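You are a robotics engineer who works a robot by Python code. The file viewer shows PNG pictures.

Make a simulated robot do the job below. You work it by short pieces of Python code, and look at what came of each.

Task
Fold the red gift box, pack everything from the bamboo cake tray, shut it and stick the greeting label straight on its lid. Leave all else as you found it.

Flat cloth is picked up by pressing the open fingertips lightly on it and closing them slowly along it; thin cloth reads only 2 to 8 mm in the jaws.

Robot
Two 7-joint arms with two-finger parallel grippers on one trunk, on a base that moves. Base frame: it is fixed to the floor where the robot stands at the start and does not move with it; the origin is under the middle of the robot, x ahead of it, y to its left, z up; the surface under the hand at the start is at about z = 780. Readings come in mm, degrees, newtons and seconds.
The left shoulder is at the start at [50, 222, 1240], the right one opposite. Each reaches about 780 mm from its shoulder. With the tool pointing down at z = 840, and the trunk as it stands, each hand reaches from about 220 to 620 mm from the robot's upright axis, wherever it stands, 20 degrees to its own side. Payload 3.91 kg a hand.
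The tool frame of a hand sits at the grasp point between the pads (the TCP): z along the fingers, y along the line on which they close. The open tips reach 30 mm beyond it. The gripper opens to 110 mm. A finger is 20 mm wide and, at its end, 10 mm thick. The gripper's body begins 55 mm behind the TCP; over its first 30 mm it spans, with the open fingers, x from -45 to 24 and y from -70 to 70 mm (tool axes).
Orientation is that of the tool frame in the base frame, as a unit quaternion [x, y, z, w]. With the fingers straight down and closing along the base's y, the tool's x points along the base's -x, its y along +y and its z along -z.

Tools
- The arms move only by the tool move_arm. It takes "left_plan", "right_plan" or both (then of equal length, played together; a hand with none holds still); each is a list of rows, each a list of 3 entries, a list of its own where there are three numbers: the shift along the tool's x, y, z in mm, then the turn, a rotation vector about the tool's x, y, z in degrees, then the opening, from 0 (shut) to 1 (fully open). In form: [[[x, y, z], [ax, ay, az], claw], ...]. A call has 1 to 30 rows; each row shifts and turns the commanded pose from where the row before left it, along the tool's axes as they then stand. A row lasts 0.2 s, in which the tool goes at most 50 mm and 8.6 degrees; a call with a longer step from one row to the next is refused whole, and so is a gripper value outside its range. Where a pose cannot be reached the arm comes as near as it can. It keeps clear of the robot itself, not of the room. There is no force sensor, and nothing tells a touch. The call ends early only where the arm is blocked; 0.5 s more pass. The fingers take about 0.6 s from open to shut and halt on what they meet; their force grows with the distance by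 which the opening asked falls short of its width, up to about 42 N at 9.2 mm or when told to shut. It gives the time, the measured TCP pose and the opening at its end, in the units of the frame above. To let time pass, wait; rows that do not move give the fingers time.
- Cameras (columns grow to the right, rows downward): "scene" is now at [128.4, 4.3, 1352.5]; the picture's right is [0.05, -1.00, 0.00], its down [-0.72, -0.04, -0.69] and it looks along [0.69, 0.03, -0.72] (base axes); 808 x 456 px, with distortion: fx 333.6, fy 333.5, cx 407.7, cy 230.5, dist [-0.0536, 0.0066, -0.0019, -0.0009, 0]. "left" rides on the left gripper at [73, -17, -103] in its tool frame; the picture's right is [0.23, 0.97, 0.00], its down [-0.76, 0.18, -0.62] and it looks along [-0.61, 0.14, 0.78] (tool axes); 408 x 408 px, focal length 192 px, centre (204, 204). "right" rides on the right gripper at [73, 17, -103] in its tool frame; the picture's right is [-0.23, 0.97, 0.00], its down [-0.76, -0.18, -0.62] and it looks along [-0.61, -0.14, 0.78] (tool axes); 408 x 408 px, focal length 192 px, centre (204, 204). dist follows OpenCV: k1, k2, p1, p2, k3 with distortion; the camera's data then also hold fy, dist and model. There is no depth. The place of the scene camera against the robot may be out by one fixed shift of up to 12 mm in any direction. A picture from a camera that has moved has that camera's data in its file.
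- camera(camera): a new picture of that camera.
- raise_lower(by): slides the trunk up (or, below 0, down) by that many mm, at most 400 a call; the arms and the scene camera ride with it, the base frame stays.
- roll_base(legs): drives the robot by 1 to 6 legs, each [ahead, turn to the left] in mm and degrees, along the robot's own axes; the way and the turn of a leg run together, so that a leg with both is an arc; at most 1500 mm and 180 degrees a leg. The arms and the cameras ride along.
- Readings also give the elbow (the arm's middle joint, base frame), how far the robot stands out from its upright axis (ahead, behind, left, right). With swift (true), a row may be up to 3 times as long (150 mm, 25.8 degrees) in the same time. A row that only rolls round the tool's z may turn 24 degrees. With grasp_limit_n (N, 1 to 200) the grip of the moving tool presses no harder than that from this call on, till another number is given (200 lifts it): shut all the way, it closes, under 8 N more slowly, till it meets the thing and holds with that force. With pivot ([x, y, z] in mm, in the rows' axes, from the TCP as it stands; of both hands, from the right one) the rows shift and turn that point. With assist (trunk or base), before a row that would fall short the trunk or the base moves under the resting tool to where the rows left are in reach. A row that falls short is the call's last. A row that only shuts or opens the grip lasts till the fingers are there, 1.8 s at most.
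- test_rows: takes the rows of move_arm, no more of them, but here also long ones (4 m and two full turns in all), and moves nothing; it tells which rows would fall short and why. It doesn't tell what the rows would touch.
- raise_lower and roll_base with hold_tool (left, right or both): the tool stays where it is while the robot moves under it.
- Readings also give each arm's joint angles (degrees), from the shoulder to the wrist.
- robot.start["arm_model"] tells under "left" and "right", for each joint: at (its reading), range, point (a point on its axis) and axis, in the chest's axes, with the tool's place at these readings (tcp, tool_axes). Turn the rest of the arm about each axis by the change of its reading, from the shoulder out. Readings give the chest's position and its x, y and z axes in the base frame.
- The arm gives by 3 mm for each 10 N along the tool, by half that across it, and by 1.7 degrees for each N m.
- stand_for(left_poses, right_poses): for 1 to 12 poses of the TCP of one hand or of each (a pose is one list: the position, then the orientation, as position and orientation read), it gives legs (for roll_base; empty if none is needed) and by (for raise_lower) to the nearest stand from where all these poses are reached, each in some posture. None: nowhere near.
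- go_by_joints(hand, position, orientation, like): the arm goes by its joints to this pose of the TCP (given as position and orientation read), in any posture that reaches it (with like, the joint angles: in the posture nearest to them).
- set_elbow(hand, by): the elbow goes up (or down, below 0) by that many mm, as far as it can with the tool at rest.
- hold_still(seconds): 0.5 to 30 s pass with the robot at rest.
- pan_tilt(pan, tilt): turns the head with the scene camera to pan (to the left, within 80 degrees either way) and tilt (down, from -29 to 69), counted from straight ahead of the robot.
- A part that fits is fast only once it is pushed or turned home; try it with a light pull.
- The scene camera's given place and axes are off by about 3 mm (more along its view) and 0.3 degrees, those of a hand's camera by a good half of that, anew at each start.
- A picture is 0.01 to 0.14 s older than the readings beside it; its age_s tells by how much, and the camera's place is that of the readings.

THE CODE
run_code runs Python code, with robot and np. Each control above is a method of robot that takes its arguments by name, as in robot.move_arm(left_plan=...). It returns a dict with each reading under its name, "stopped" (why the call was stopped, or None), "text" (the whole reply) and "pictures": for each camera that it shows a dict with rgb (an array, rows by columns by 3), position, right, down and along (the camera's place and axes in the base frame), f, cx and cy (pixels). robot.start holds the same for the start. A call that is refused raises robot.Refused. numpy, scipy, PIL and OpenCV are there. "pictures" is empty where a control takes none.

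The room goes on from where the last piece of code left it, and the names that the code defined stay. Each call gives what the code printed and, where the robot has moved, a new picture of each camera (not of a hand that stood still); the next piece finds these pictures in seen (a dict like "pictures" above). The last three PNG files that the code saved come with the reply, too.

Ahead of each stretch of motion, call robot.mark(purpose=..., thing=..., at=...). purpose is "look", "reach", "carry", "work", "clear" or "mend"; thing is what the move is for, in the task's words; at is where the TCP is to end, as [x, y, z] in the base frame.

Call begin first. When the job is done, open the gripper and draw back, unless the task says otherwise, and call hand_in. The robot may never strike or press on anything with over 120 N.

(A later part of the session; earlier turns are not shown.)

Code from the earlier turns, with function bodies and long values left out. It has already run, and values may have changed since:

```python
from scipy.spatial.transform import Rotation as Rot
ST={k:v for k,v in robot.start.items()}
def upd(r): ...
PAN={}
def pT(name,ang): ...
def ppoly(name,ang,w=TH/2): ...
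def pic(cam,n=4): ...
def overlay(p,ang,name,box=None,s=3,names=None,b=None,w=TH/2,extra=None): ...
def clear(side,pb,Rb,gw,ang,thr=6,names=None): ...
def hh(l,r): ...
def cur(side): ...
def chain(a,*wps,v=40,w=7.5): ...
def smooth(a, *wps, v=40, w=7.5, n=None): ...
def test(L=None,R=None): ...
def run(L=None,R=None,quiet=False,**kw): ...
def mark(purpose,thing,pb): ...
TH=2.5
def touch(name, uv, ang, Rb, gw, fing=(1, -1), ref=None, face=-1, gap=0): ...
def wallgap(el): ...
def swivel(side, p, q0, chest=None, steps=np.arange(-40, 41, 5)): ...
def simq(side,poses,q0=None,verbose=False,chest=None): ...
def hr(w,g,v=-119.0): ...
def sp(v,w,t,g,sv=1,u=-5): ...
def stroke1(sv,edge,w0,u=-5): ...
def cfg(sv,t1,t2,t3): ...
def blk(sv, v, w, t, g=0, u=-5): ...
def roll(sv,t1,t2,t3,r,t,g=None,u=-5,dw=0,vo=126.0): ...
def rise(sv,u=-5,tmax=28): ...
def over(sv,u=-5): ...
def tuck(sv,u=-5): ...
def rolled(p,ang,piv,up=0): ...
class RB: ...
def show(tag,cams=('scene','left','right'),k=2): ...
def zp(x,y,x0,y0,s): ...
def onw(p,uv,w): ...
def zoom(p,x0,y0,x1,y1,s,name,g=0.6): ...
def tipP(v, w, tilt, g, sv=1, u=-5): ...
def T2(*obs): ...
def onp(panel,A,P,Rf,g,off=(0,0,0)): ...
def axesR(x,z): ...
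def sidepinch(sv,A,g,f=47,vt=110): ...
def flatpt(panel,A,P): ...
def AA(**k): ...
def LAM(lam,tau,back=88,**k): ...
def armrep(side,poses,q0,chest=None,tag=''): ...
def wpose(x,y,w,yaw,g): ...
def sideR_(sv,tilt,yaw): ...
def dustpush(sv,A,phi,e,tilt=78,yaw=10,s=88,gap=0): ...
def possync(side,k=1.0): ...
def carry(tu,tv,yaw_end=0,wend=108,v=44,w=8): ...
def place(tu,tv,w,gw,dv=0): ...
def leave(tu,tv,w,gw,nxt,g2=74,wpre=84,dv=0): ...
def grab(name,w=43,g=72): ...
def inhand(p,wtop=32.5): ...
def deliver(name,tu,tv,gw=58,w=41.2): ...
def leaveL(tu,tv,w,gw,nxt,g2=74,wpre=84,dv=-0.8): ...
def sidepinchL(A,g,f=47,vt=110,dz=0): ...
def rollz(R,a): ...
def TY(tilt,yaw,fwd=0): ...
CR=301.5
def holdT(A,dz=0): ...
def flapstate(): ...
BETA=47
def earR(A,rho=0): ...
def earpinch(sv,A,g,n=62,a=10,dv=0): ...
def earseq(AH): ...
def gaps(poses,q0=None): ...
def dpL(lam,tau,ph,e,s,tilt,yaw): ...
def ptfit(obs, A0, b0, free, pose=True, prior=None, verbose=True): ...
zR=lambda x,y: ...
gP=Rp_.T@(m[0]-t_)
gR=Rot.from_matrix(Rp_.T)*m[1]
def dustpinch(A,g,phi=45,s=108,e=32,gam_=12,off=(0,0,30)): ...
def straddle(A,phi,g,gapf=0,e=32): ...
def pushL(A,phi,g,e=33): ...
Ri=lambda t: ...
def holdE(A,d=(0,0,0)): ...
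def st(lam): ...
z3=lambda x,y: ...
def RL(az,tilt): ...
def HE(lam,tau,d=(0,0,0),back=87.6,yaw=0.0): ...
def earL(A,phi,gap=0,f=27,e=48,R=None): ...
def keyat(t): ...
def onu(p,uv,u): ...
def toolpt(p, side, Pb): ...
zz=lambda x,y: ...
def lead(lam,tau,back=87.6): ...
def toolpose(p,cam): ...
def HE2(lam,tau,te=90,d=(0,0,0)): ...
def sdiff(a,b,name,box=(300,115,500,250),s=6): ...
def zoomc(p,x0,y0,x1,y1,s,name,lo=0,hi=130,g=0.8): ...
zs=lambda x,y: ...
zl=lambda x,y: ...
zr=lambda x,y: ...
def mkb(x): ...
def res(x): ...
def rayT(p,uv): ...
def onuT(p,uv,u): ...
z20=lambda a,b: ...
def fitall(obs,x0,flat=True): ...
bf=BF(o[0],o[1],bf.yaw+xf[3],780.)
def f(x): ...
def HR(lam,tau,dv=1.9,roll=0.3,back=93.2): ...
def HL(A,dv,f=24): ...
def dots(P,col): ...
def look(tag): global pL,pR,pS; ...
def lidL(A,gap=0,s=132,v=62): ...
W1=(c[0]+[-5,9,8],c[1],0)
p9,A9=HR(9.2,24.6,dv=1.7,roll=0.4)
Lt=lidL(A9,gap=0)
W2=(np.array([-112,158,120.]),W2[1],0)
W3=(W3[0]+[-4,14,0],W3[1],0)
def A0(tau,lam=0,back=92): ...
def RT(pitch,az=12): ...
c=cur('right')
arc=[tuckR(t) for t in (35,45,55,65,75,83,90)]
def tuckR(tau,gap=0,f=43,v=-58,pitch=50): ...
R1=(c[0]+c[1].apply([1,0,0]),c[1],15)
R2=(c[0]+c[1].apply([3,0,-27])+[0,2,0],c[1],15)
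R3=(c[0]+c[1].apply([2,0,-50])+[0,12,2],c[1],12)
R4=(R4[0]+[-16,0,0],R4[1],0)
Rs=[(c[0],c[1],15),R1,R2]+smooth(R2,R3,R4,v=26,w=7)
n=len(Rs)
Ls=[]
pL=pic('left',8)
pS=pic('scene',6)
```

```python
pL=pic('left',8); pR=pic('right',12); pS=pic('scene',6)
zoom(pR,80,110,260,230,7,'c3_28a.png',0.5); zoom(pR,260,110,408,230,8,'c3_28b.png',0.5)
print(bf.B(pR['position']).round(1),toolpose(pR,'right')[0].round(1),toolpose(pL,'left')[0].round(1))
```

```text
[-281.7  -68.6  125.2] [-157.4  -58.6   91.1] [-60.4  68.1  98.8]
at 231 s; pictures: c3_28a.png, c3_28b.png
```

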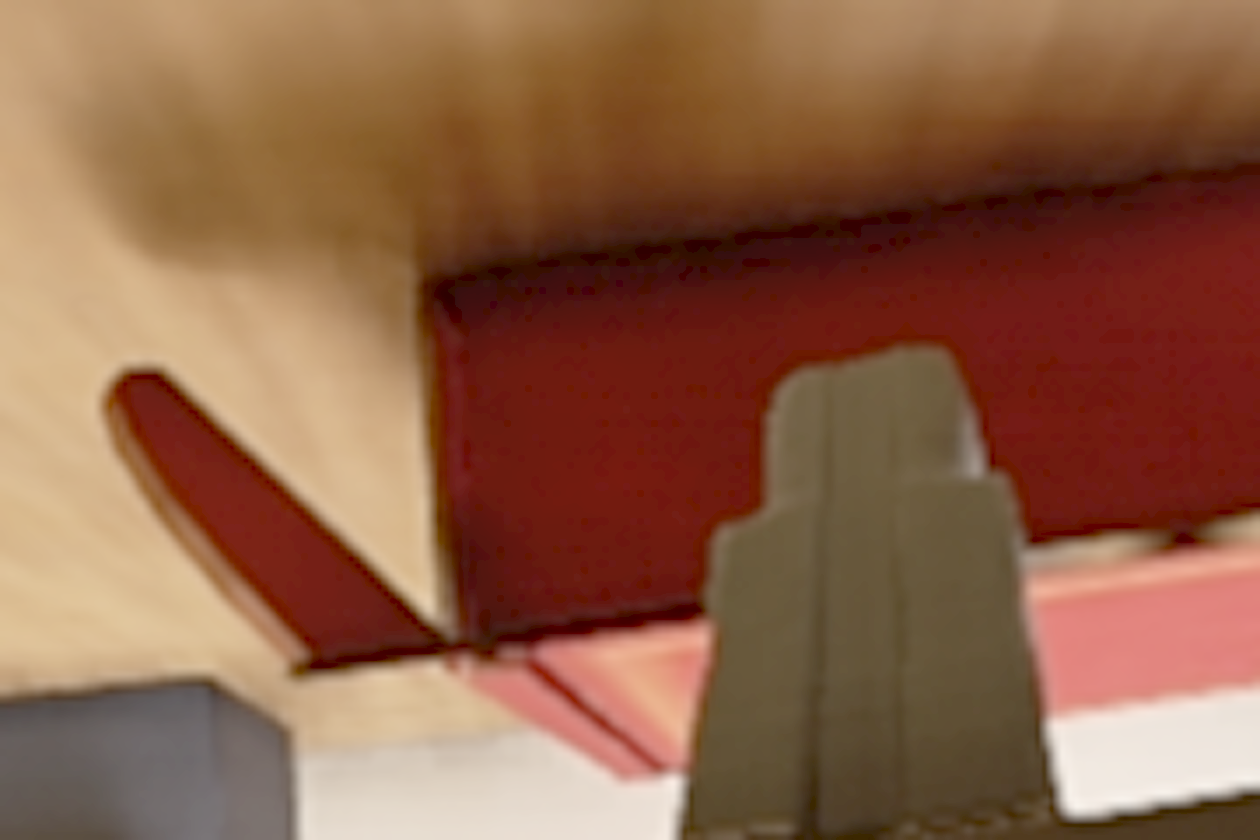

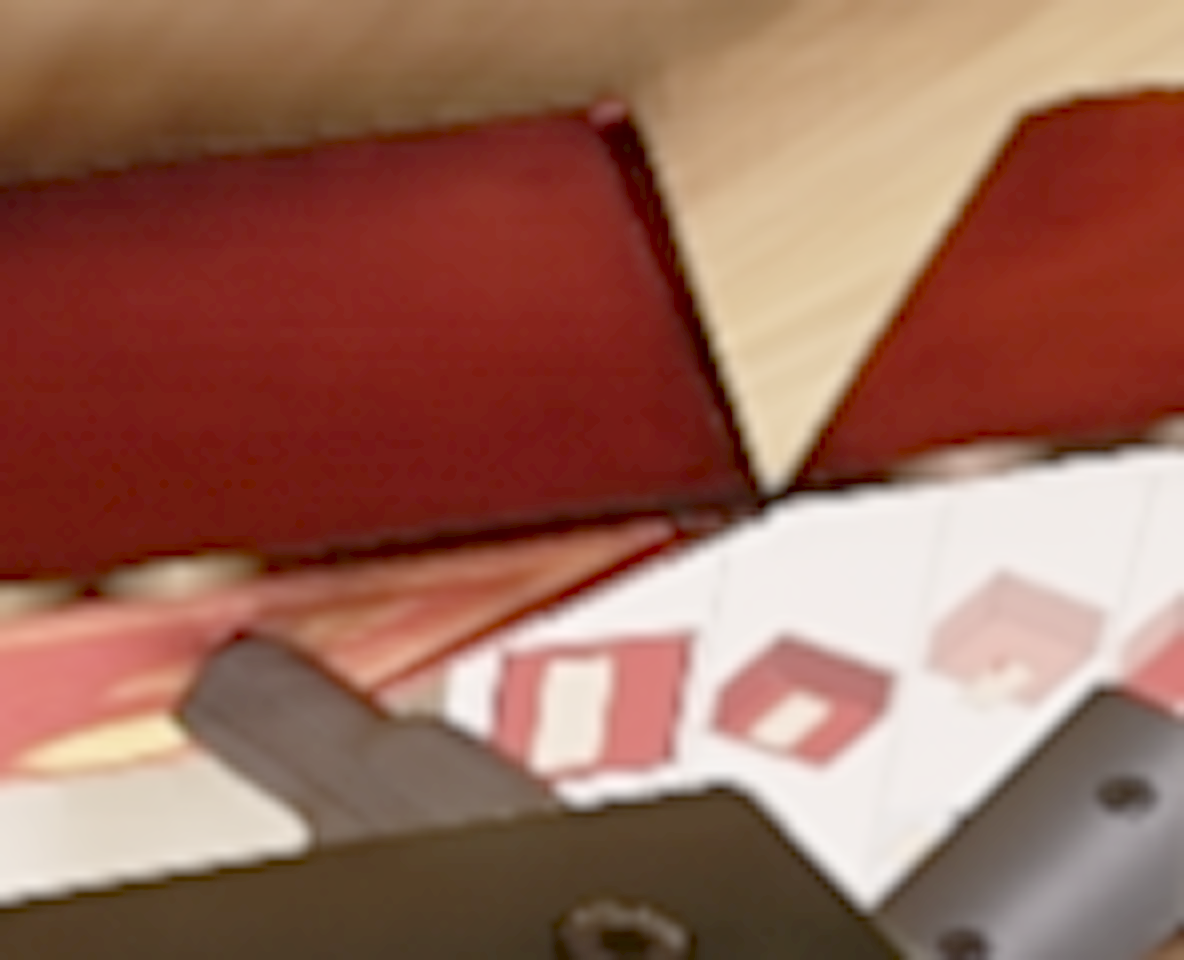

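```python
za=lambda x,y: zp(x,y,80,110,7); zb=lambda x,y: zp(x,y,260,110,8); z2=lambda x,y: zp(x,y,0,0,2)
obs=[(pS,'sideL',(78,194,0),zs(138,162)),(pS,'sideR',(78,-194,0),zs(900,62)),(pS,'sideR',(-78,-194,0),zs(1024,425)),(pS,'tuck',(301.5,-121.5,0),zs(1028,447)),(pS,'lid',(144,-109,0),zs(858,72)),(pS,'tuck',(370,121.5,0),zs(188,742)),
(pR,'sideR',(-78,-123.5,0),za(420,280)),(pR,'sideL',(-78,123.5,0),zb(625,100)),(pR,'tuck',(370,-121.5,1),za(295,668)),(pR,'sideR',(78,-194,0),za(622,778)),(pR,'teR',(306.8,-181,2.5),za(160,370)),(pR,'teL',(306.8,181,2.5),zb(1022,120)),(pR,'tuck',(303,121,1),zb(772,503)),
(pL,'sideR',(78,-194,0),z2(132,95)),(pL,'tuck',(370,121.5,0),z2(796,536)),(pL,'tuck',(301.5,121.5,0),z2(538,492))]
A=A0(-15); A['teL']=52; A['teR']=55
b1,A1=ptfit(obs,A,bf,['back','lid','tuck','teL','teR'])
print('lam',180-A1['back']-A1['lid'])
print('crease',flatpt('tuck',A1,[CR,0,1.25]).round(1),'edge',flatpt('tuck',A1,[370,0,1.25]).round(1))
```

```text
[  6.04   4.26   2.25  92.48  88.08 -14.88  49.86  50.98] [[-0.3, -1.9], [0.3, -1.5], [0.9, -0.2], [-1.6, -1.0], [-0.6, -0.9], [-1.3, -0.6], [-1.4, 0.6], [1.8, 0.5], [-2.1, -0.6], [0.1, 2.2], [0.8, 0.8], [-0.1, 0.1], [0.7, -0.4], [-0.7, -0.8], [-0.6, 0.6], [1.6, -0.3]]
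lam -0.5525097731445925
crease [-82.4   0.   67.7] edge [-148.8    0.    84.6]
at 231 s; pictures: none, as the robot has not moved
```

```python
bf=b1; print(BETA,cur('right')[0].round(1),cur('left')[0].round(1))
def AT(tau,lam=-0.5,back=92.5,**k): return dict(LAM(lam,tau,back,dustL=88,teL=50,teR=50,front=86),**k)
def inner(A,n,a,vin,g,roll=0,dp=0):
    b=np.radians(BETA); av=np.array([-np.cos(b),0,np.sin(b)]); nv=np.array([np.sin(b),0,np.cos(b)])
    Rf=rollz(axesR(nv,av)*Rot.from_rotvec([0,np.radians(dp),0]),roll)
    return onp('tuck',A,np.array([CR,vin,TH/2])+n*nv+a*av,Rf,g,[0,g/2,30])
c=cur('right'); A=AT(-15)
Rp,t=pT('tuck',A); q=Rp.T@(c[0]+c[1].apply([0,0,30])-t)-[CR,0,TH/2]; b=np.radians(BETA); print('n,a now',q@[np.sin(b),0,np.cos(b)],q@[-np.cos(b),0,np.sin(b)],q[1])
PAN['tuck']=('lid',(301.5,0),(0,-1),[(301.5,-121.0),(301.5,121.0),(370,121.0),(370,-121.0)])
for k_,sg in (('teL',1),('teR',-1)):
    PAN[k_]=(PAN[k_][0],PAN[k_][1],PAN[k_][2],[(303.8,sg*120.5),(306.8,sg*181.5),(321,sg*181),(338,sg*174.5),(353.5,sg*162),(364,sg*143),(367.5,sg*120.5)])
A8=AT(-8)
K=[(inner(AT(-11),61,-26,-60,8,4),AT(-11)),(inner(A8,64,-24,-72,32,12),A8),(inner(A8,65.5,-24,-88,54,18),A8),(inner(A8,65.5,-24,-103,62,18),A8),(inner(A8,64.5,-14,-106,62,10),A8),(inner(A8,63,0,-107,60,2),A8),(inner(A8,62,10,-108,52,0),A8)]
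pp=c
for p,A in K:
    print(p[0].round(),round(np.degrees((pp[1].inv()*p[1]).magnitude()),1),clear('right',*p,A,thr=10),hh(cur('left'),p)); pp=p
print(inner(A8,62,10,-120.5,0)[0].round(1),holdE(A8)[0].round(1))
simq('right',[k[0] for k in K]+[holdE(A8)]);
```

```text
47 [-164.4  -55.5   93.8] [-68.8  67.7  96.3]
n,a now 53.89480539134963 -32.63594771093125 -52.21592846921407
[-164.  -64.   82.] 15.2 [('tuck', 'f+1', 0.5), ('tuck', 'F+1', 9.5), ('tuck', 'f-1', 1.8), ('tuck', 'F-1', 9.8)] (24.3, 'cam', 'body2')
[-169.  -88.   73.] 8.5 [('tuck', 'f+1', 2.3), ('tuck', 'F+1', 7.7)] (54.9, 'cam', 'body2')
[-174. -114.   69.] 6.0 [('tuck', 'f+1', 3.0), ('tuck', 'F+1', 7.9)] (86.0, 'cam', 'body2')
[-175. -132.   68.] 0.0 [('tuck', 'f+1', 3.0), ('tuck', 'F+1', 7.8)] (104.2, 'cam', 'body2')
[-165. -137.   63.] 8.0 [('tuck', 'f+1', 3.3), ('tuck', 'F+1', 2.3)] (101.1, 'cam', 'body2')
[-152. -137.   55.] 8.0 [('tuck', 'F+1', 2.6)] (95.2, 'cam', 'body2')
[-145. -134.   48.] 2.0 [('tuck', 'F+1', 2.1), ('teR', 'f-1', 3.0)] (91.9, 'cam', 'body2')
[-144.5 -120.5   48.1] [-144.6 -120.7   51.2]
right wallgap [79, 61, 43, 28, 23, 23, 28, 38] maxerr 0.0 qmin [  6.  22. -55. 111.  -2. -83.  49.] qmax [ 14.  34. -45. 119.   5. -67.  63.] end [ 14.  31. -52. 111.   4. -69.  49.]
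at 231 s; pictures: none, as the robot has not moved
```

```python
K[-2]=(inner(A8,62,-2,-107,60,2),A8); K[-1]=(inner(A8,60.8,7.5,-108,52,0),A8)
Rs=chain(cur('right'),*[k[0] for k in K],v=28,w=8.3)
print(len(Rs))
if 'every row' in test(None,Rs):
    mark('mend','right ear of the tuck flap',Rs[-1][0]); run(None,Rs); print(wallgap(np.array(ST['right_elbow'])))
pS=pic('scene',4); pR=pic('right',6)
overlay(pS,A8,'c3_29c.png',(300,115,520,270),6,names=['lid','tuck','spineL','spineR','teL','teR'],w=0);
overlay(dict(pR,rgb=(255*(pR['rgb']/255)**0.6).astype('uint8')),A8,'c3_29b.png',(100,80,408,260),4,names=['front','tuck','teR','sideR'],w=1.25);
```

```text
9
test 9 rows: every row is in reach
left meas [-64.7  65.6  99.5] err [ 4.1 -2.1  3.2] rot [-0.5 -1.5  0.4] w 0.0 q [  5.   6. -18. 108.  15. -72.  77.] elbow [249. 323. 941.]
right meas [-147.5 -135.2   49.2] err [-2.5 -1.2 -1.6] rot [-0.2  0.1  0.4] w 52.0 q [ 13.  33. -52. 111.   5. -67.  48.] elbow [ 223. -292.  990.]
clock 233.7 chest [135.0, 87.5, 1237.2]
29.52544399999998
at 234 s; pictures: scene, right, c3_29c.png, c3_29b.png
```

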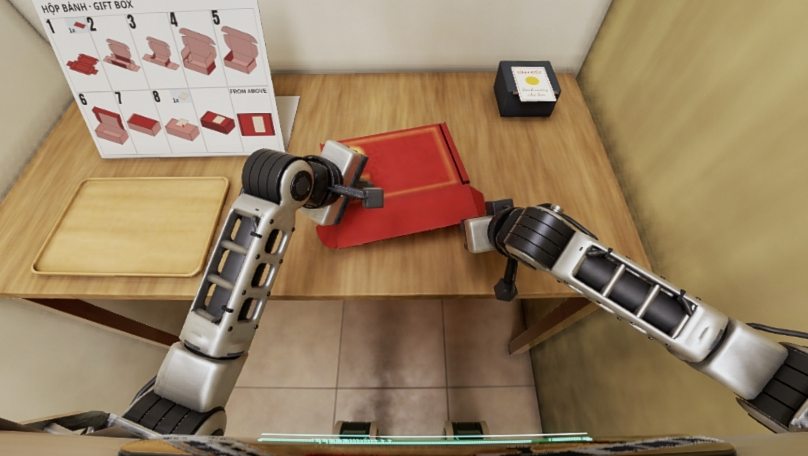

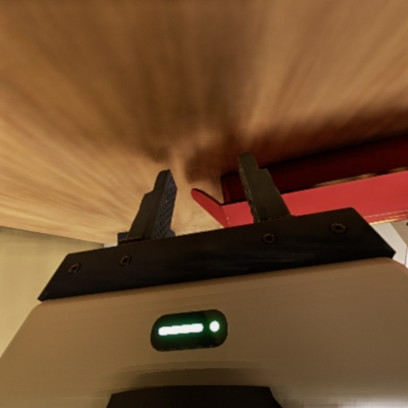

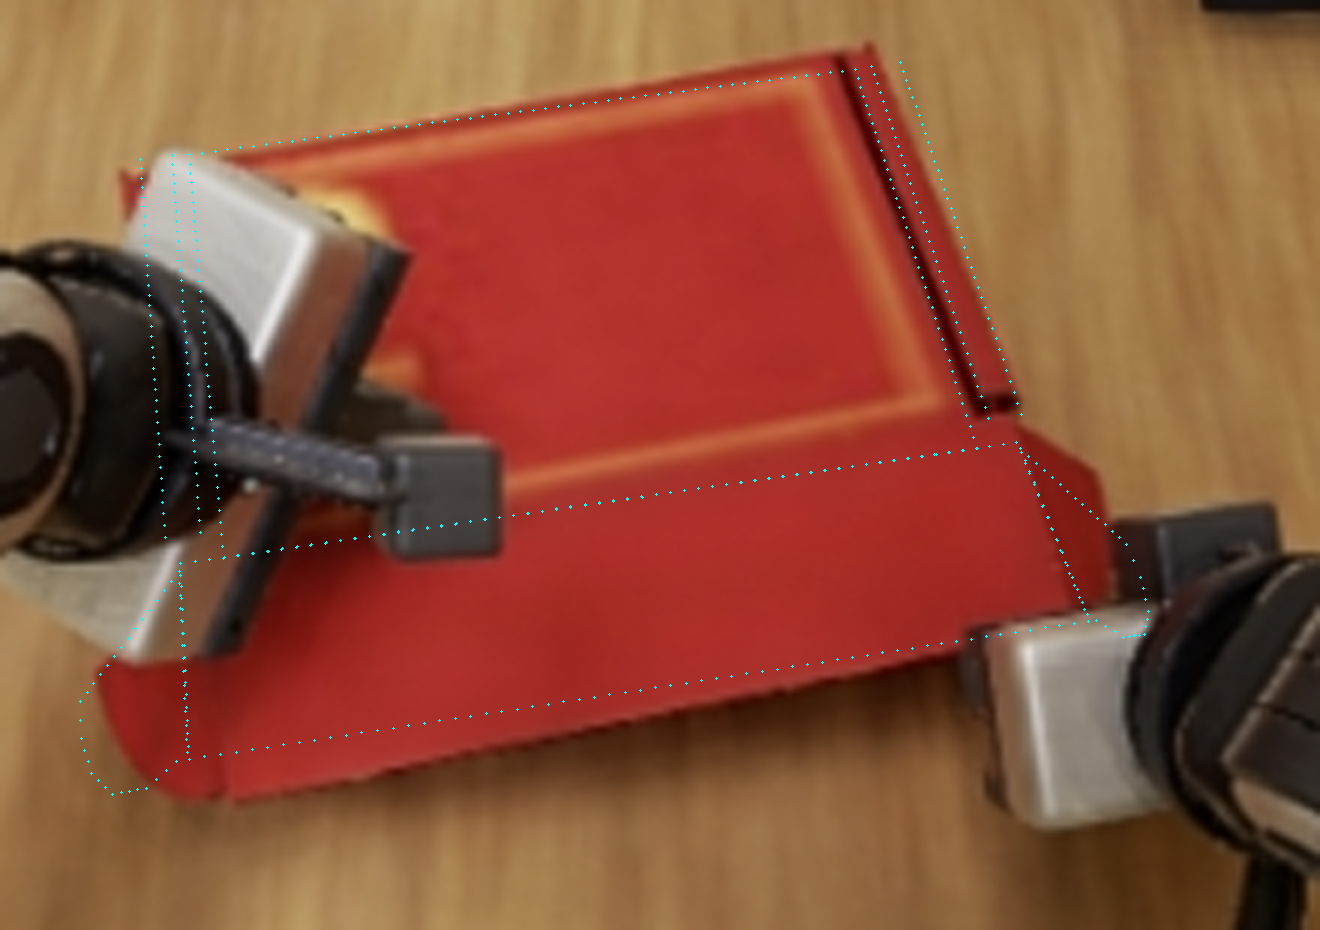

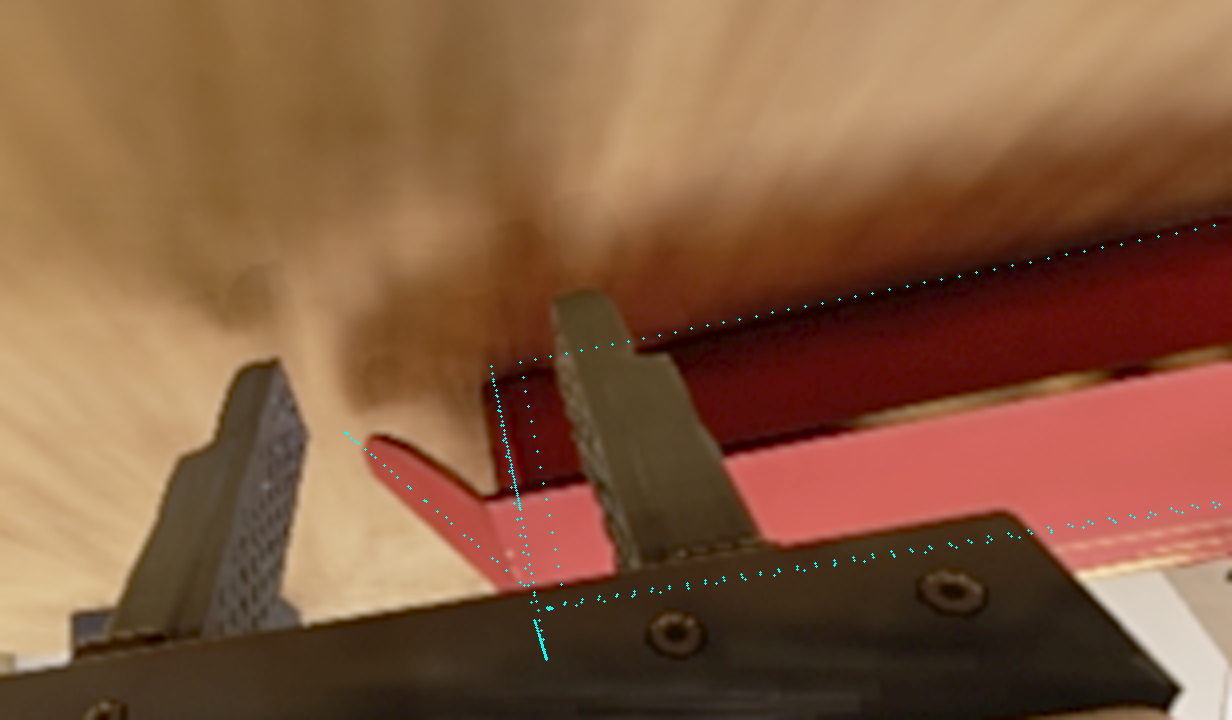

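```python
pL=pic('left',6); z4=lambda x,y: zp(x,y,100,80,4)
zoom(pL,0,0,408,300,3,'c3_30a.png',0.8); zoom(pR,300,100,408,240,8,'c3_30b.png',0.6)
obs=[(pS,'sideL',(78,194,0),zs(120,172)),(pS,'sideR',(78,-194,0),zs(872,42)),(pS,'sideR',(-78,-194,0),zs(1018,397)),(pS,'tuck',(301.5,-121.5,0),zs(1020,422)),(pS,'lid',(144,-109,0),zs(832,55)),(pS,'tuck',(370,121.5,0),zs(232,803)),
(pR,'sideR',(-78,-123.5,0),z4(482,385)),(pR,'tuck',(370,-121.5,1),z4(485,498)),(pS,'teR',(306.8,-181,0),zs(1097,472))]
b2,A2=ptfit(obs,AT(10),bf,['back','lid','tuck','teR'],prior=lambda A:[(A['back']+A['lid']-180.5)*2,(A['teR']-50)*0.5,(A['back']-92.5)*0.3])
```

```text
[ 2.23  2.19  3.46 92.45 87.97 10.99 51.29] [[-0.7, -0.9], [0.2, -0.9], [1.5, -0.1], [-0.3, -1.2], [-0.7, -0.6], [-0.2, 0.9], [-0.3, -1.0], [0.4, -0.2], [1.0, 0.7]]
at 234 s; pictures: c3_30a.png, c3_30b.png
```

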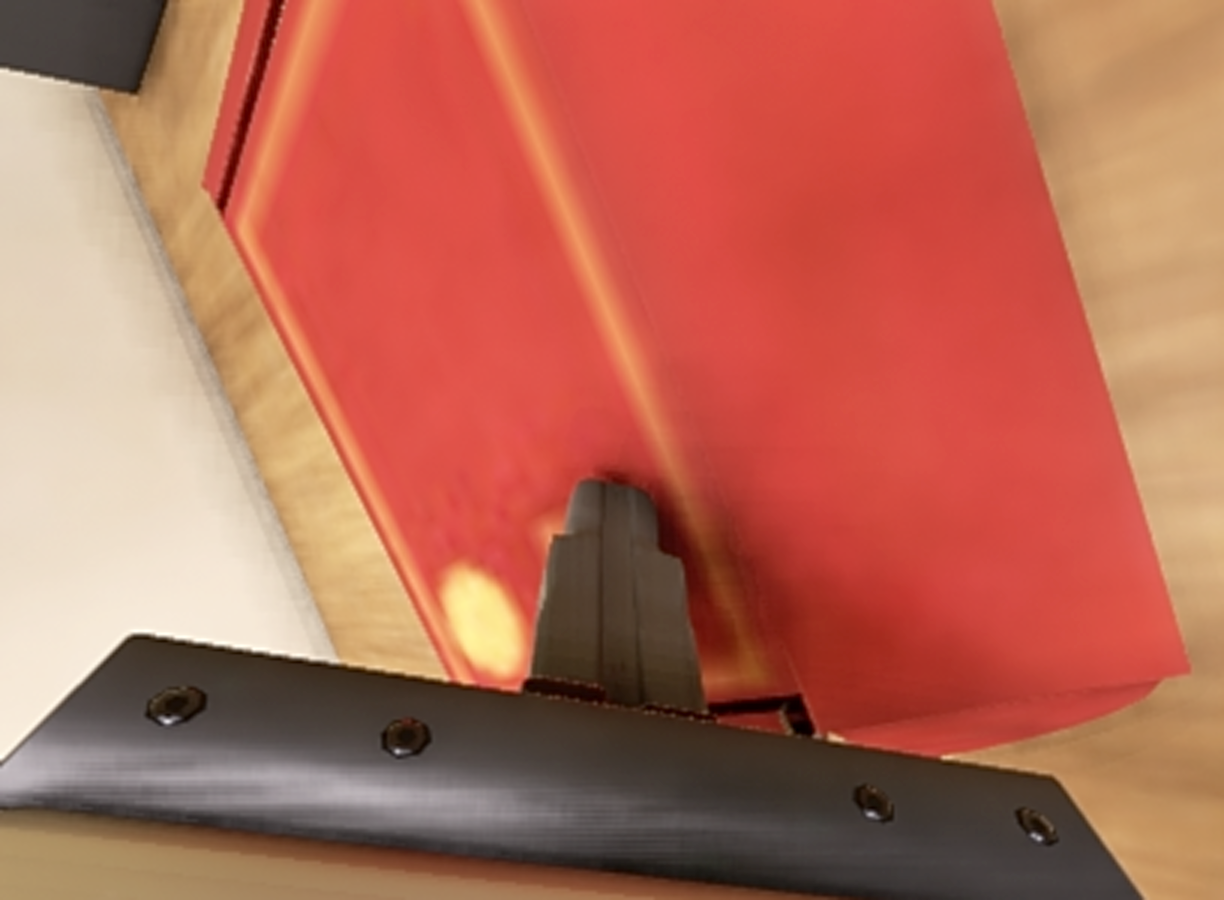

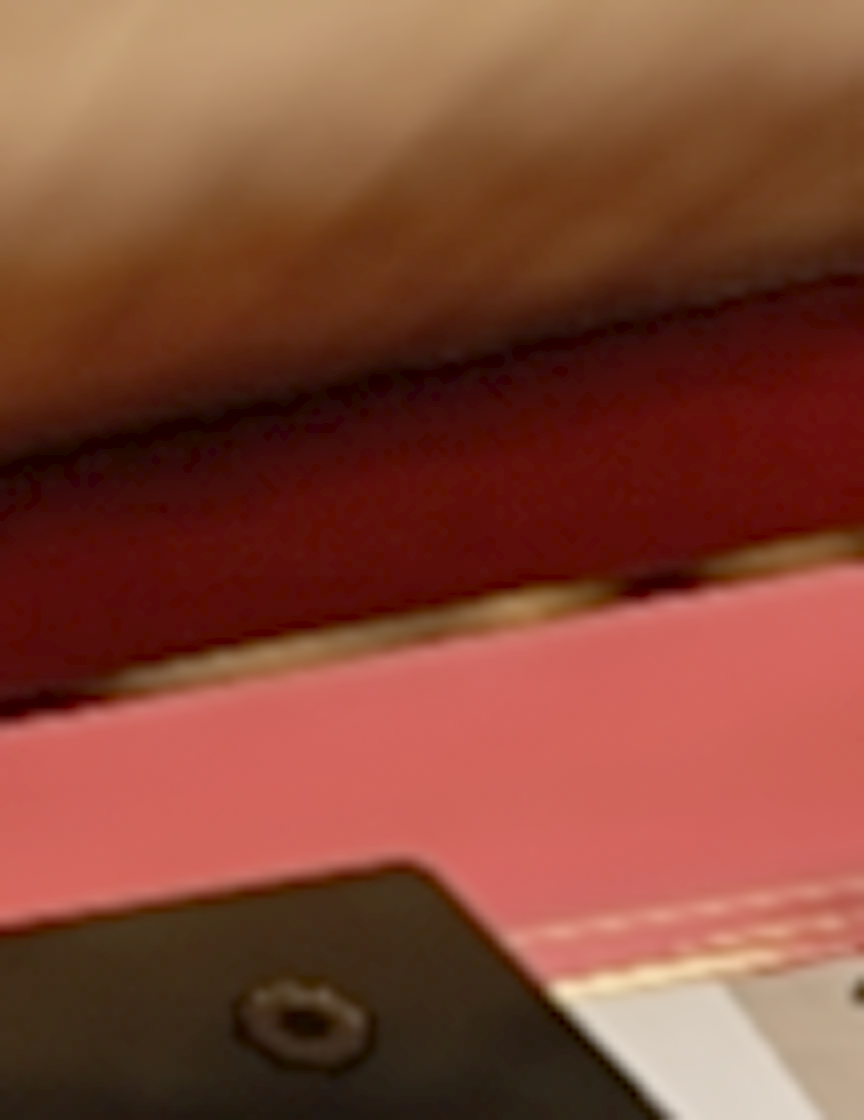

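```python
bf=b2; print(bf.yaw,bf.W([0,0,0]))
tp,tR=toolpose(pR,'right'); c=cur('right'); print(c[0].round(1),tp.round(1))
A=AT(11)
for v in (-100,-110,-121): print(v,tR.inv().apply(flatpt('tuck',A,[370,v,2.5])-tp).round(1))
print(clear('right',tp,tR,52,A,thr=15))
for tau in (11,5,0,-5,-8):
    p=inner(AT(tau),60.8,7.5,-108,52); print(tau,p[0].round(1),np.degrees((p[1]*c[1].inv()).as_rotvec()).round(1),flatpt('teR',dict(AT(tau),teR=90),[306.8,-181.5,1.25]).round(1))
```

```text
8.918770174365136 [667.00565904  78.95977613 780.        ]
[-155.2 -127.1   50.8] [-157.7 -130.    48.2]
-100 [-8.3 30.4 -0.1]
-110 [-8.7 20.4  0.3]
-121 [-9.2  9.4  0.6]
[('tuck', 'f+1', -0.5), ('tuck', 'F+1', -1.0), ('teR', 'f-1', 12.7)]
11 [-136.1 -134.    31.4] [ -0.6 -19.    3.4] [ -75.5 -120.5    7. ]
5 [-139.6 -134.    37.2] [ -0.4 -13.    3.4] [ -81.9 -120.5    6.6]
0 [-142.1 -134.    42.3] [-0.2 -8.   3.5] [ -87.2 -120.5    6.8]
-5 [-144.  -134.    47.6] [-0.1 -3.   3.5] [ -92.5 -120.5    7.4]
-8 [-145.  -134.    50.8] [0.  0.  3.5] [ -95.7 -120.5    8. ]
at 234 s; pictures: none, as the robot has not moved
```

```python
gP_old,gR_old=gP.copy(),gR
b_=np.radians(43); nv=np.array([np.sin(b_),0,np.cos(b_)]); av=np.array([-np.cos(b_),0,np.sin(b_)])
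gP=np.array([370,-120.7,2.5])+9.2*nv; gR=axesR(nv,av)
def edgepose(tau,beta,v,g,yaw=0):
    A=AT(tau); b=np.radians(beta); nv=np.array([np.sin(b),0,np.cos(b)]); av=np.array([-np.cos(b),0,np.sin(b)])
    Rp,t=pT('tuck',A); R=Rot.from_euler('z',yaw,degrees=True)*Rot.from_matrix(Rp)*axesR(nv,av)
    P=flatpt('tuck',A,[370,v,2.5]); return (P-R.apply([-9.2,g/2,0]),R,g),A
K=[edgepose(6,60,-103,52,-2.5),edgepose(0,51,-103,52,-1.2),edgepose(-6,43,-103.5,52,0),edgepose(-6,43,-108,38),edgepose(-6,43,-113,22),edgepose(-6,43,-118,8),edgepose(-6,43,-120.7,0)]
pp=cur('right'); print(pp[0].round(1))
for p,A in K:
    print(p[0].round(1),round(np.degrees((pp[1].inv()*p[1]).magnitude()),1),clear('right',*p,A,thr=6)); pp=p
print(holdE(AT(-6))[0].round(1))
Rs=[k[0] for k in K]; simq('right',Rs)
if 'every row' in test(None,Rs):
    mark('mend','right ear of the tuck flap',Rs[2][0]); run(None,Rs[:3])
pS=pic('scene',4); pR=pic('right',6); A=AT(-6)
overlay(pS,A,'c3_31c.png',(300,115,520,270),6,names=['lid','tuck','spineL','spineR','teL','teR'],w=0);
overlay(dict(pR,rgb=(255*(pR['rgb']/255)**0.6).astype('uint8')),A,'c3_31b.png',(100,80,408,260),4,names=['front','tuck','teR','sideR'],w=1.25);
```

```text
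[-155.2 -127.1   50.8]
[-158.9 -128.7   53.4] 1.4 [('tuck', 'f+1', 0.0), ('tuck', 'F+1', -0.2)]
[-158.6 -128.8   60.1] 3.3 [('tuck', 'f+1', 0.1), ('tuck', 'F+1', 0.1)]
[-157.7 -129.5   67. ] 2.3 [('tuck', 'f+1', 0.2), ('tuck', 'F+1', 0.3)]
[-157.7 -127.    67. ] 0.0 [('tuck', 'f+1', 0.2), ('tuck', 'F+1', 0.3), ('teR', 'f-1', 0.6)]
[-157.7 -124.    67. ] 0.0 [('tuck', 'f+1', 0.2), ('tuck', 'F+1', 0.3), ('teR', 'f-1', -5.8)]
[-157.7 -122.    67. ] 0.0 [('tuck', 'f+1', 0.2), ('tuck', 'F+1', 0.3), ('tuck', 'f-1', 4.4), ('tuck', 'F-1', 4.5), ('teR', 'f+1', 2.6), ('teR', 'F+1', 3.2), ('teR', 'f-1', -5.1), ('teR', 'F-1', 4.6)]
[-157.7 -120.7   67. ] 0.0 [('tuck', 'f+1', 0.2), ('tuck', 'F+1', 0.3), ('tuck', 'f-1', 0.2), ('tuck', 'F-1', 0.4), ('teR', 'f+1', 1.1), ('teR', 'F+1', 2.5), ('teR', 'f-1', -3.1), ('teR', 'F-1', 2.5)]
[-157.7 -120.7   67. ]
right wallgap [22, 17, 12, 13, 16, 17, 18] maxerr 0.0 qmin [ 12.  34. -52. 112.   1. -66.  48.] qmax [ 13.  37. -51. 115.   5. -62.  49.] end [ 12.  35. -52. 115.   1. -63.  49.]
test 7 rows: every row is in reach
left meas [-63.   67.3  99.2] err [ 3.9 -2.4  2.9] rot [-0.6 -1.5  0.4] w 0.0 q [  5.   6. -18. 108.  15. -72.  77.] elbow [249. 323. 941.]
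right meas [-160.  -130.1   65.3] err [-2.4 -0.6 -1.7] rot [-0.2  0.   0.4] w 52.1 q [ 11.  37. -51. 115.   2. -61.  48.] elbow [ 214. -312.  995.]
clock 234.8 chest [135.0, 87.6, 1237.2]
at 235 s; pictures: scene, right, c3_31c.png, c3_31b.png
```

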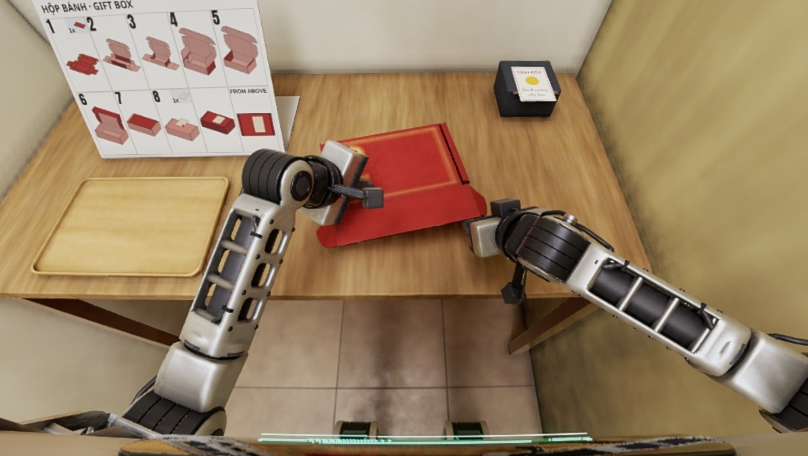

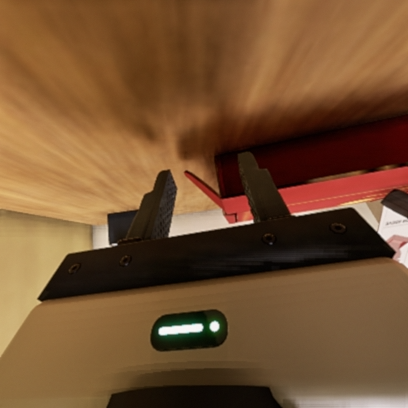

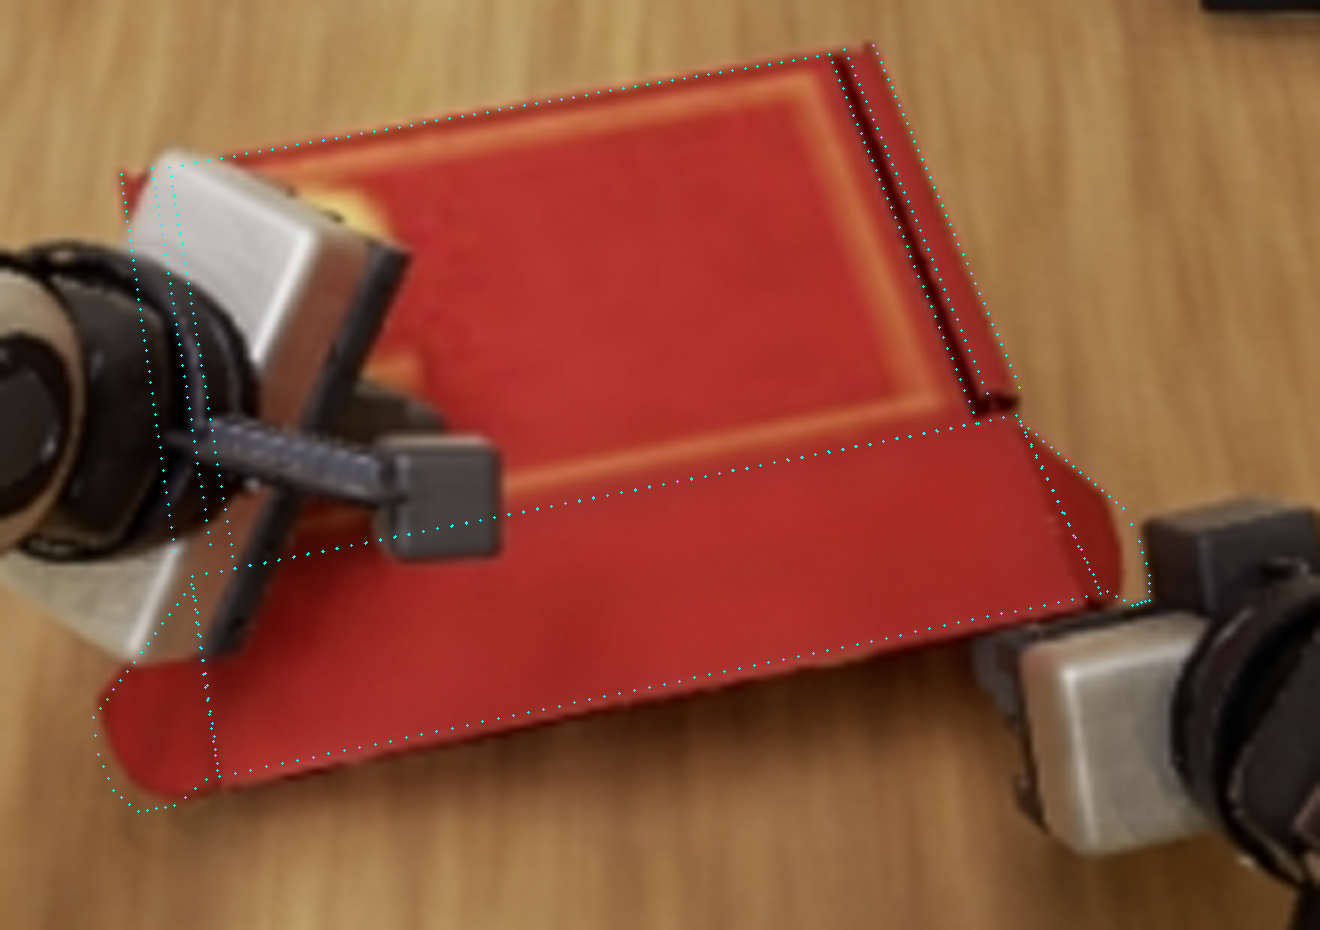

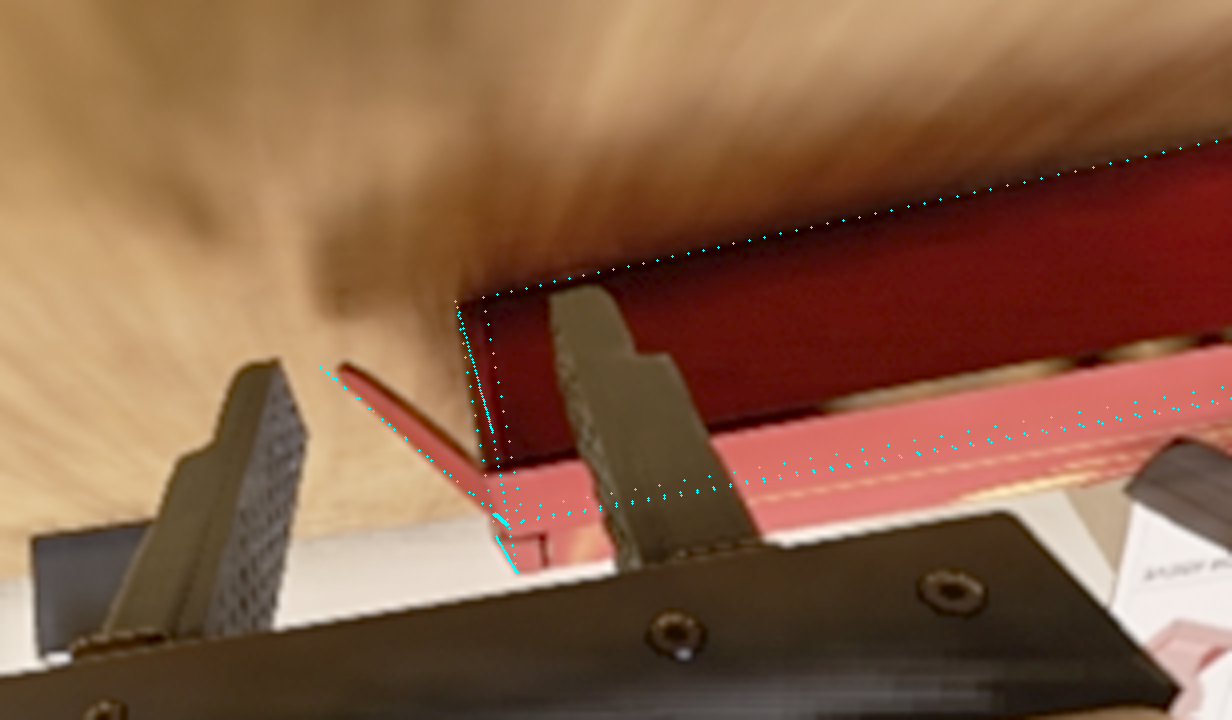

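```python
obs=[(pS,'sideL',(78,194,0),zs(120,172)),(pS,'sideR',(78,-194,0),zs(872,42)),(pS,'sideR',(-78,-194,0),zs(1018,397)),(pS,'tuck',(301.5,-121.5,0),zs(1020,422)),(pS,'lid',(144,-109,0),zs(832,55)),(pS,'tuck',(370,121.5,0),zs(224,790)),
(pR,'sideR',(-78,-123.5,0),z4(457,303)),(pR,'tuck',(370,-121.5,0),z4(481,472)),(pR,'tuck',(301.5,-121.5,0),z4(492,532)),(pR,'teR',(306.8,-181,1.25),z4(342,368))]
b3,A3=ptfit(obs,AT(1),bf,['back','lid','tuck','teR'],prior=lambda A:[(A['back']+A['lid']-180.5)*2,(A['teR']-50)*0.5,(A['back']-92.5)*0.3])
tp,tR=toolpose(pR,'right')
for v in (-95,-105,-121): print(v,tR.inv().apply(bf.B(b3.W(flatpt('tuck',A3,[370,v,2.5])))-tp).round(1))
print('ear outline in tool',tR.inv().apply(bf.B(b3.W(ppoly('teR',dict(A3,teR=90))))-tp).round(1))
o=swivel('right',cur('right'),ST['right_joint angles'])
for q,el,ep in o[::2]:
    if 930<el[2]<1010: print(q.round(),el.round(),round(wallgap(el)))
zoom(pR,190,140,330,225,9,'c3_32a.png',0.55)
```

```text
[ 2.600e-01 -4.900e-01 -7.000e-02  9.368e+01  8.703e+01  3.000e-01  5.241e+01] [[-0.4, -1.1], [0.5, -1.0], [1.8, -0.1], [0.1, -0.4], [-0.2, -0.2], [0.2, 1.0], [-1.9, -0.9], [0.0, 0.3], [2.7, -1.3], [0.0, 0.9]]
-95 [-6.1 35.1  4.8]
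-105 [-6.  25.1  4.7]
-121 [-5.9  9.1  4.7]
ear outline in tool [[-57.    9.3  46.7]
 [-15.1   9.4  91.1]
 [ -4.6   9.5  81.5]
 [  4.1   9.7  65.6]
 [  7.8   9.8  46. ]
 [  3.4   9.9  24.7]
 [ -8.6   9.8   5.3]]
[-14. -23.   2. 115.  -3. -61. -29.] [129. -20. 966.] 292
[-14. -18.  -1. 115.  -3. -61. -23.] [124. -42. 958.] 270
[-14. -13.  -4. 115.  -2. -61. -17.] [122. -65. 952.] 247
[-13.  -8.  -7. 115.  -2. -62. -12.] [121. -88. 947.] 224
[-13.  -4. -10. 115.  -2. -62.  -6.] [ 122. -111.  943.] 201
[-12.   1. -14. 115.  -1. -62.  -1.] [ 125. -135.  942.] 178
[-11.   5. -17. 115.  -1. -62.   5.] [ 130. -158.  942.] 155
[ -9.  10. -20. 115.  -1. -62.  10.] [ 136. -180.  944.] 133
[ -7.  14. -24. 115.  -0. -62.  16.] [ 143. -202.  947.] 112
[ -5.  18. -27. 115.  -0. -62.  21.] [ 152. -223.  952.] 92
[ -3.  22. -31. 115.   0. -62.  26.] [ 162. -242.  958.] 74
[ -0.  26. -35. 115.   1. -62.  32.] [ 172. -260.  965.] 57
[  3.  30. -39. 115.   1. -62.  37.] [ 184. -276.  973.] 42
[  6.  33. -44. 115.   1. -62.  41.] [ 196. -290.  982.] 29
[ 10.  35. -49. 115.   2. -62.  46.] [ 208. -302.  992.] 18
[ 13.  38. -53. 115.   2. -62.  51.] [ 220. -313. 1002.] 8
at 235 s; pictures: c3_32a.png
```

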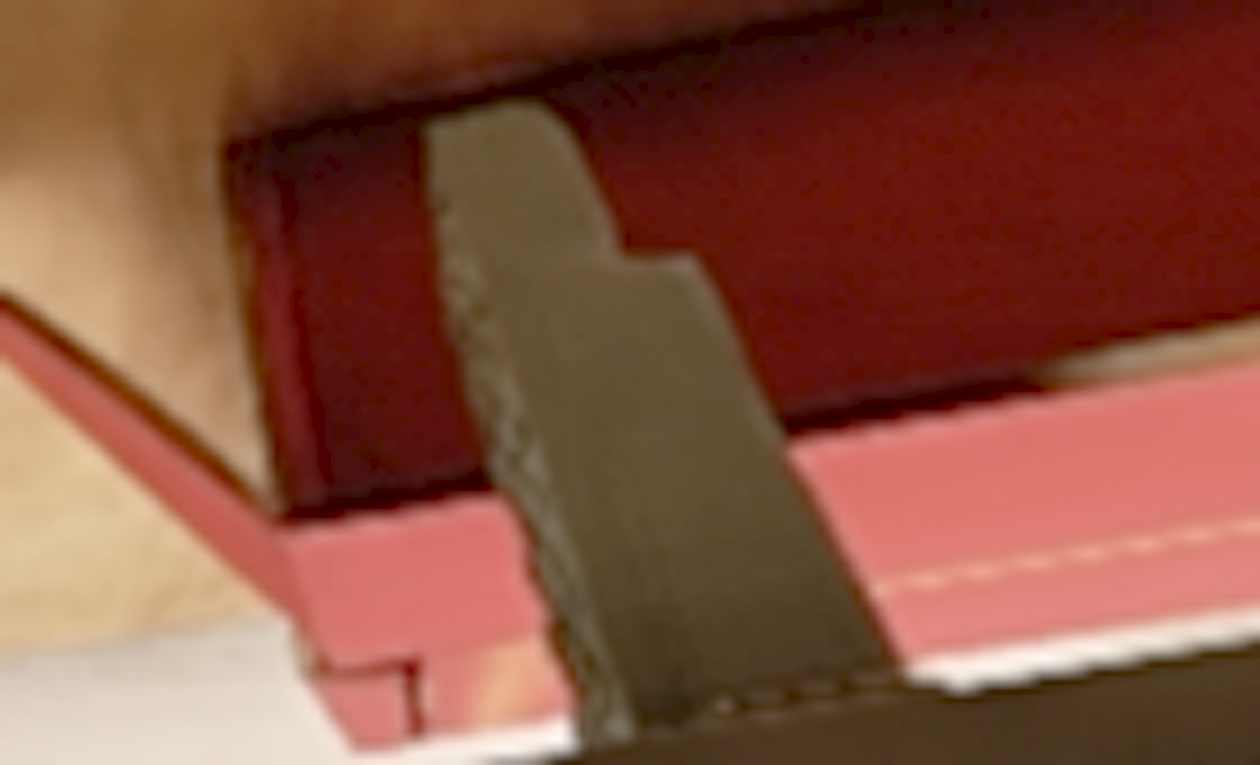

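```python
mark('mend','right ear of the tuck flap',cur('right')[0])
r=robot.set_elbow(hand='right',by=-35); upd(r); print(wallgap(np.array(ST['right_elbow'])))
c=cur('right'); E=c[0]+c[1].apply([-9.2,0,5]); 
def rel(dp,v,g):
    R=c[1]*Rot.from_rotvec([0,np.radians(dp),0]); p=E-R.apply([-9.2,0,5]); p[1]=v; return (p,R,g)
sg=1 if rel(5,0,0)[1].apply([0,0,1])[2]>c[1].apply([0,0,1])[2] else -1
Rs=[rel(sg*3,-127.5,40),rel(sg*5,-124.5,25),rel(sg*5,-122,10),rel(sg*5,-120.6,0),rel(sg*5,-120.6,0)]
print([p[0].round(1) for p in Rs],Rs[-1][1].apply([0,0,1]).round(2)); simq('right',Rs)
if 'every row' in test(None,Rs): run(None,Rs)
pS=pic('scene',4); pR=pic('right',12); A=AT(0.3,-0.7,93.7,teR=90)
overlay(pS,A,'c3_33c.png',(300,115,520,270),6,names=['lid','tuck','spineL','spineR','teL','teR'],w=0);
zoom(pR,170,115,260,215,12,'c3_33b.png',0.45)
```

```text
55.82133799999998
[array([-157.5, -127.5,   66.5]), array([-157.4, -124.5,   66.2]), array([-157.4, -122. ,   66.2]), array([-157.4, -120.6,   66.2]), array([-157.4, -120.6,   66.2])] [ 0.73  0.   -0.69]
right wallgap [59, 61, 63, 64, 64] maxerr 0.0 qmin [ -3.  24. -35. 115.  -5. -59.  32.] qmax [ -2.  25. -35. 115.  -2. -56.  33.] end [ -3.  24. -35. 115.  -5. -56.  33.]
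test 5 rows: every row is in reach
left meas [-63.6  66.8 100.2] err [ 3.3 -2.9  3.9] rot [-0.7 -1.3  0.2] w 0.0 q [  5.   5. -18. 108.  16. -72.  77.] elbow [250. 322. 942.]
right meas [-158.8 -122.9   65.1] err [-1.4 -2.3 -1.1] rot [-0.3 -0.  -0.1] w 1.5 q [ -4.  25. -35. 115.  -6. -56.  33.] elbow [ 155. -249.  959.]
clock 236.8 chest [134.5, 87.1, 1235.6]
at 237 s; pictures: scene, right, c3_33c.png, c3_33b.png
```

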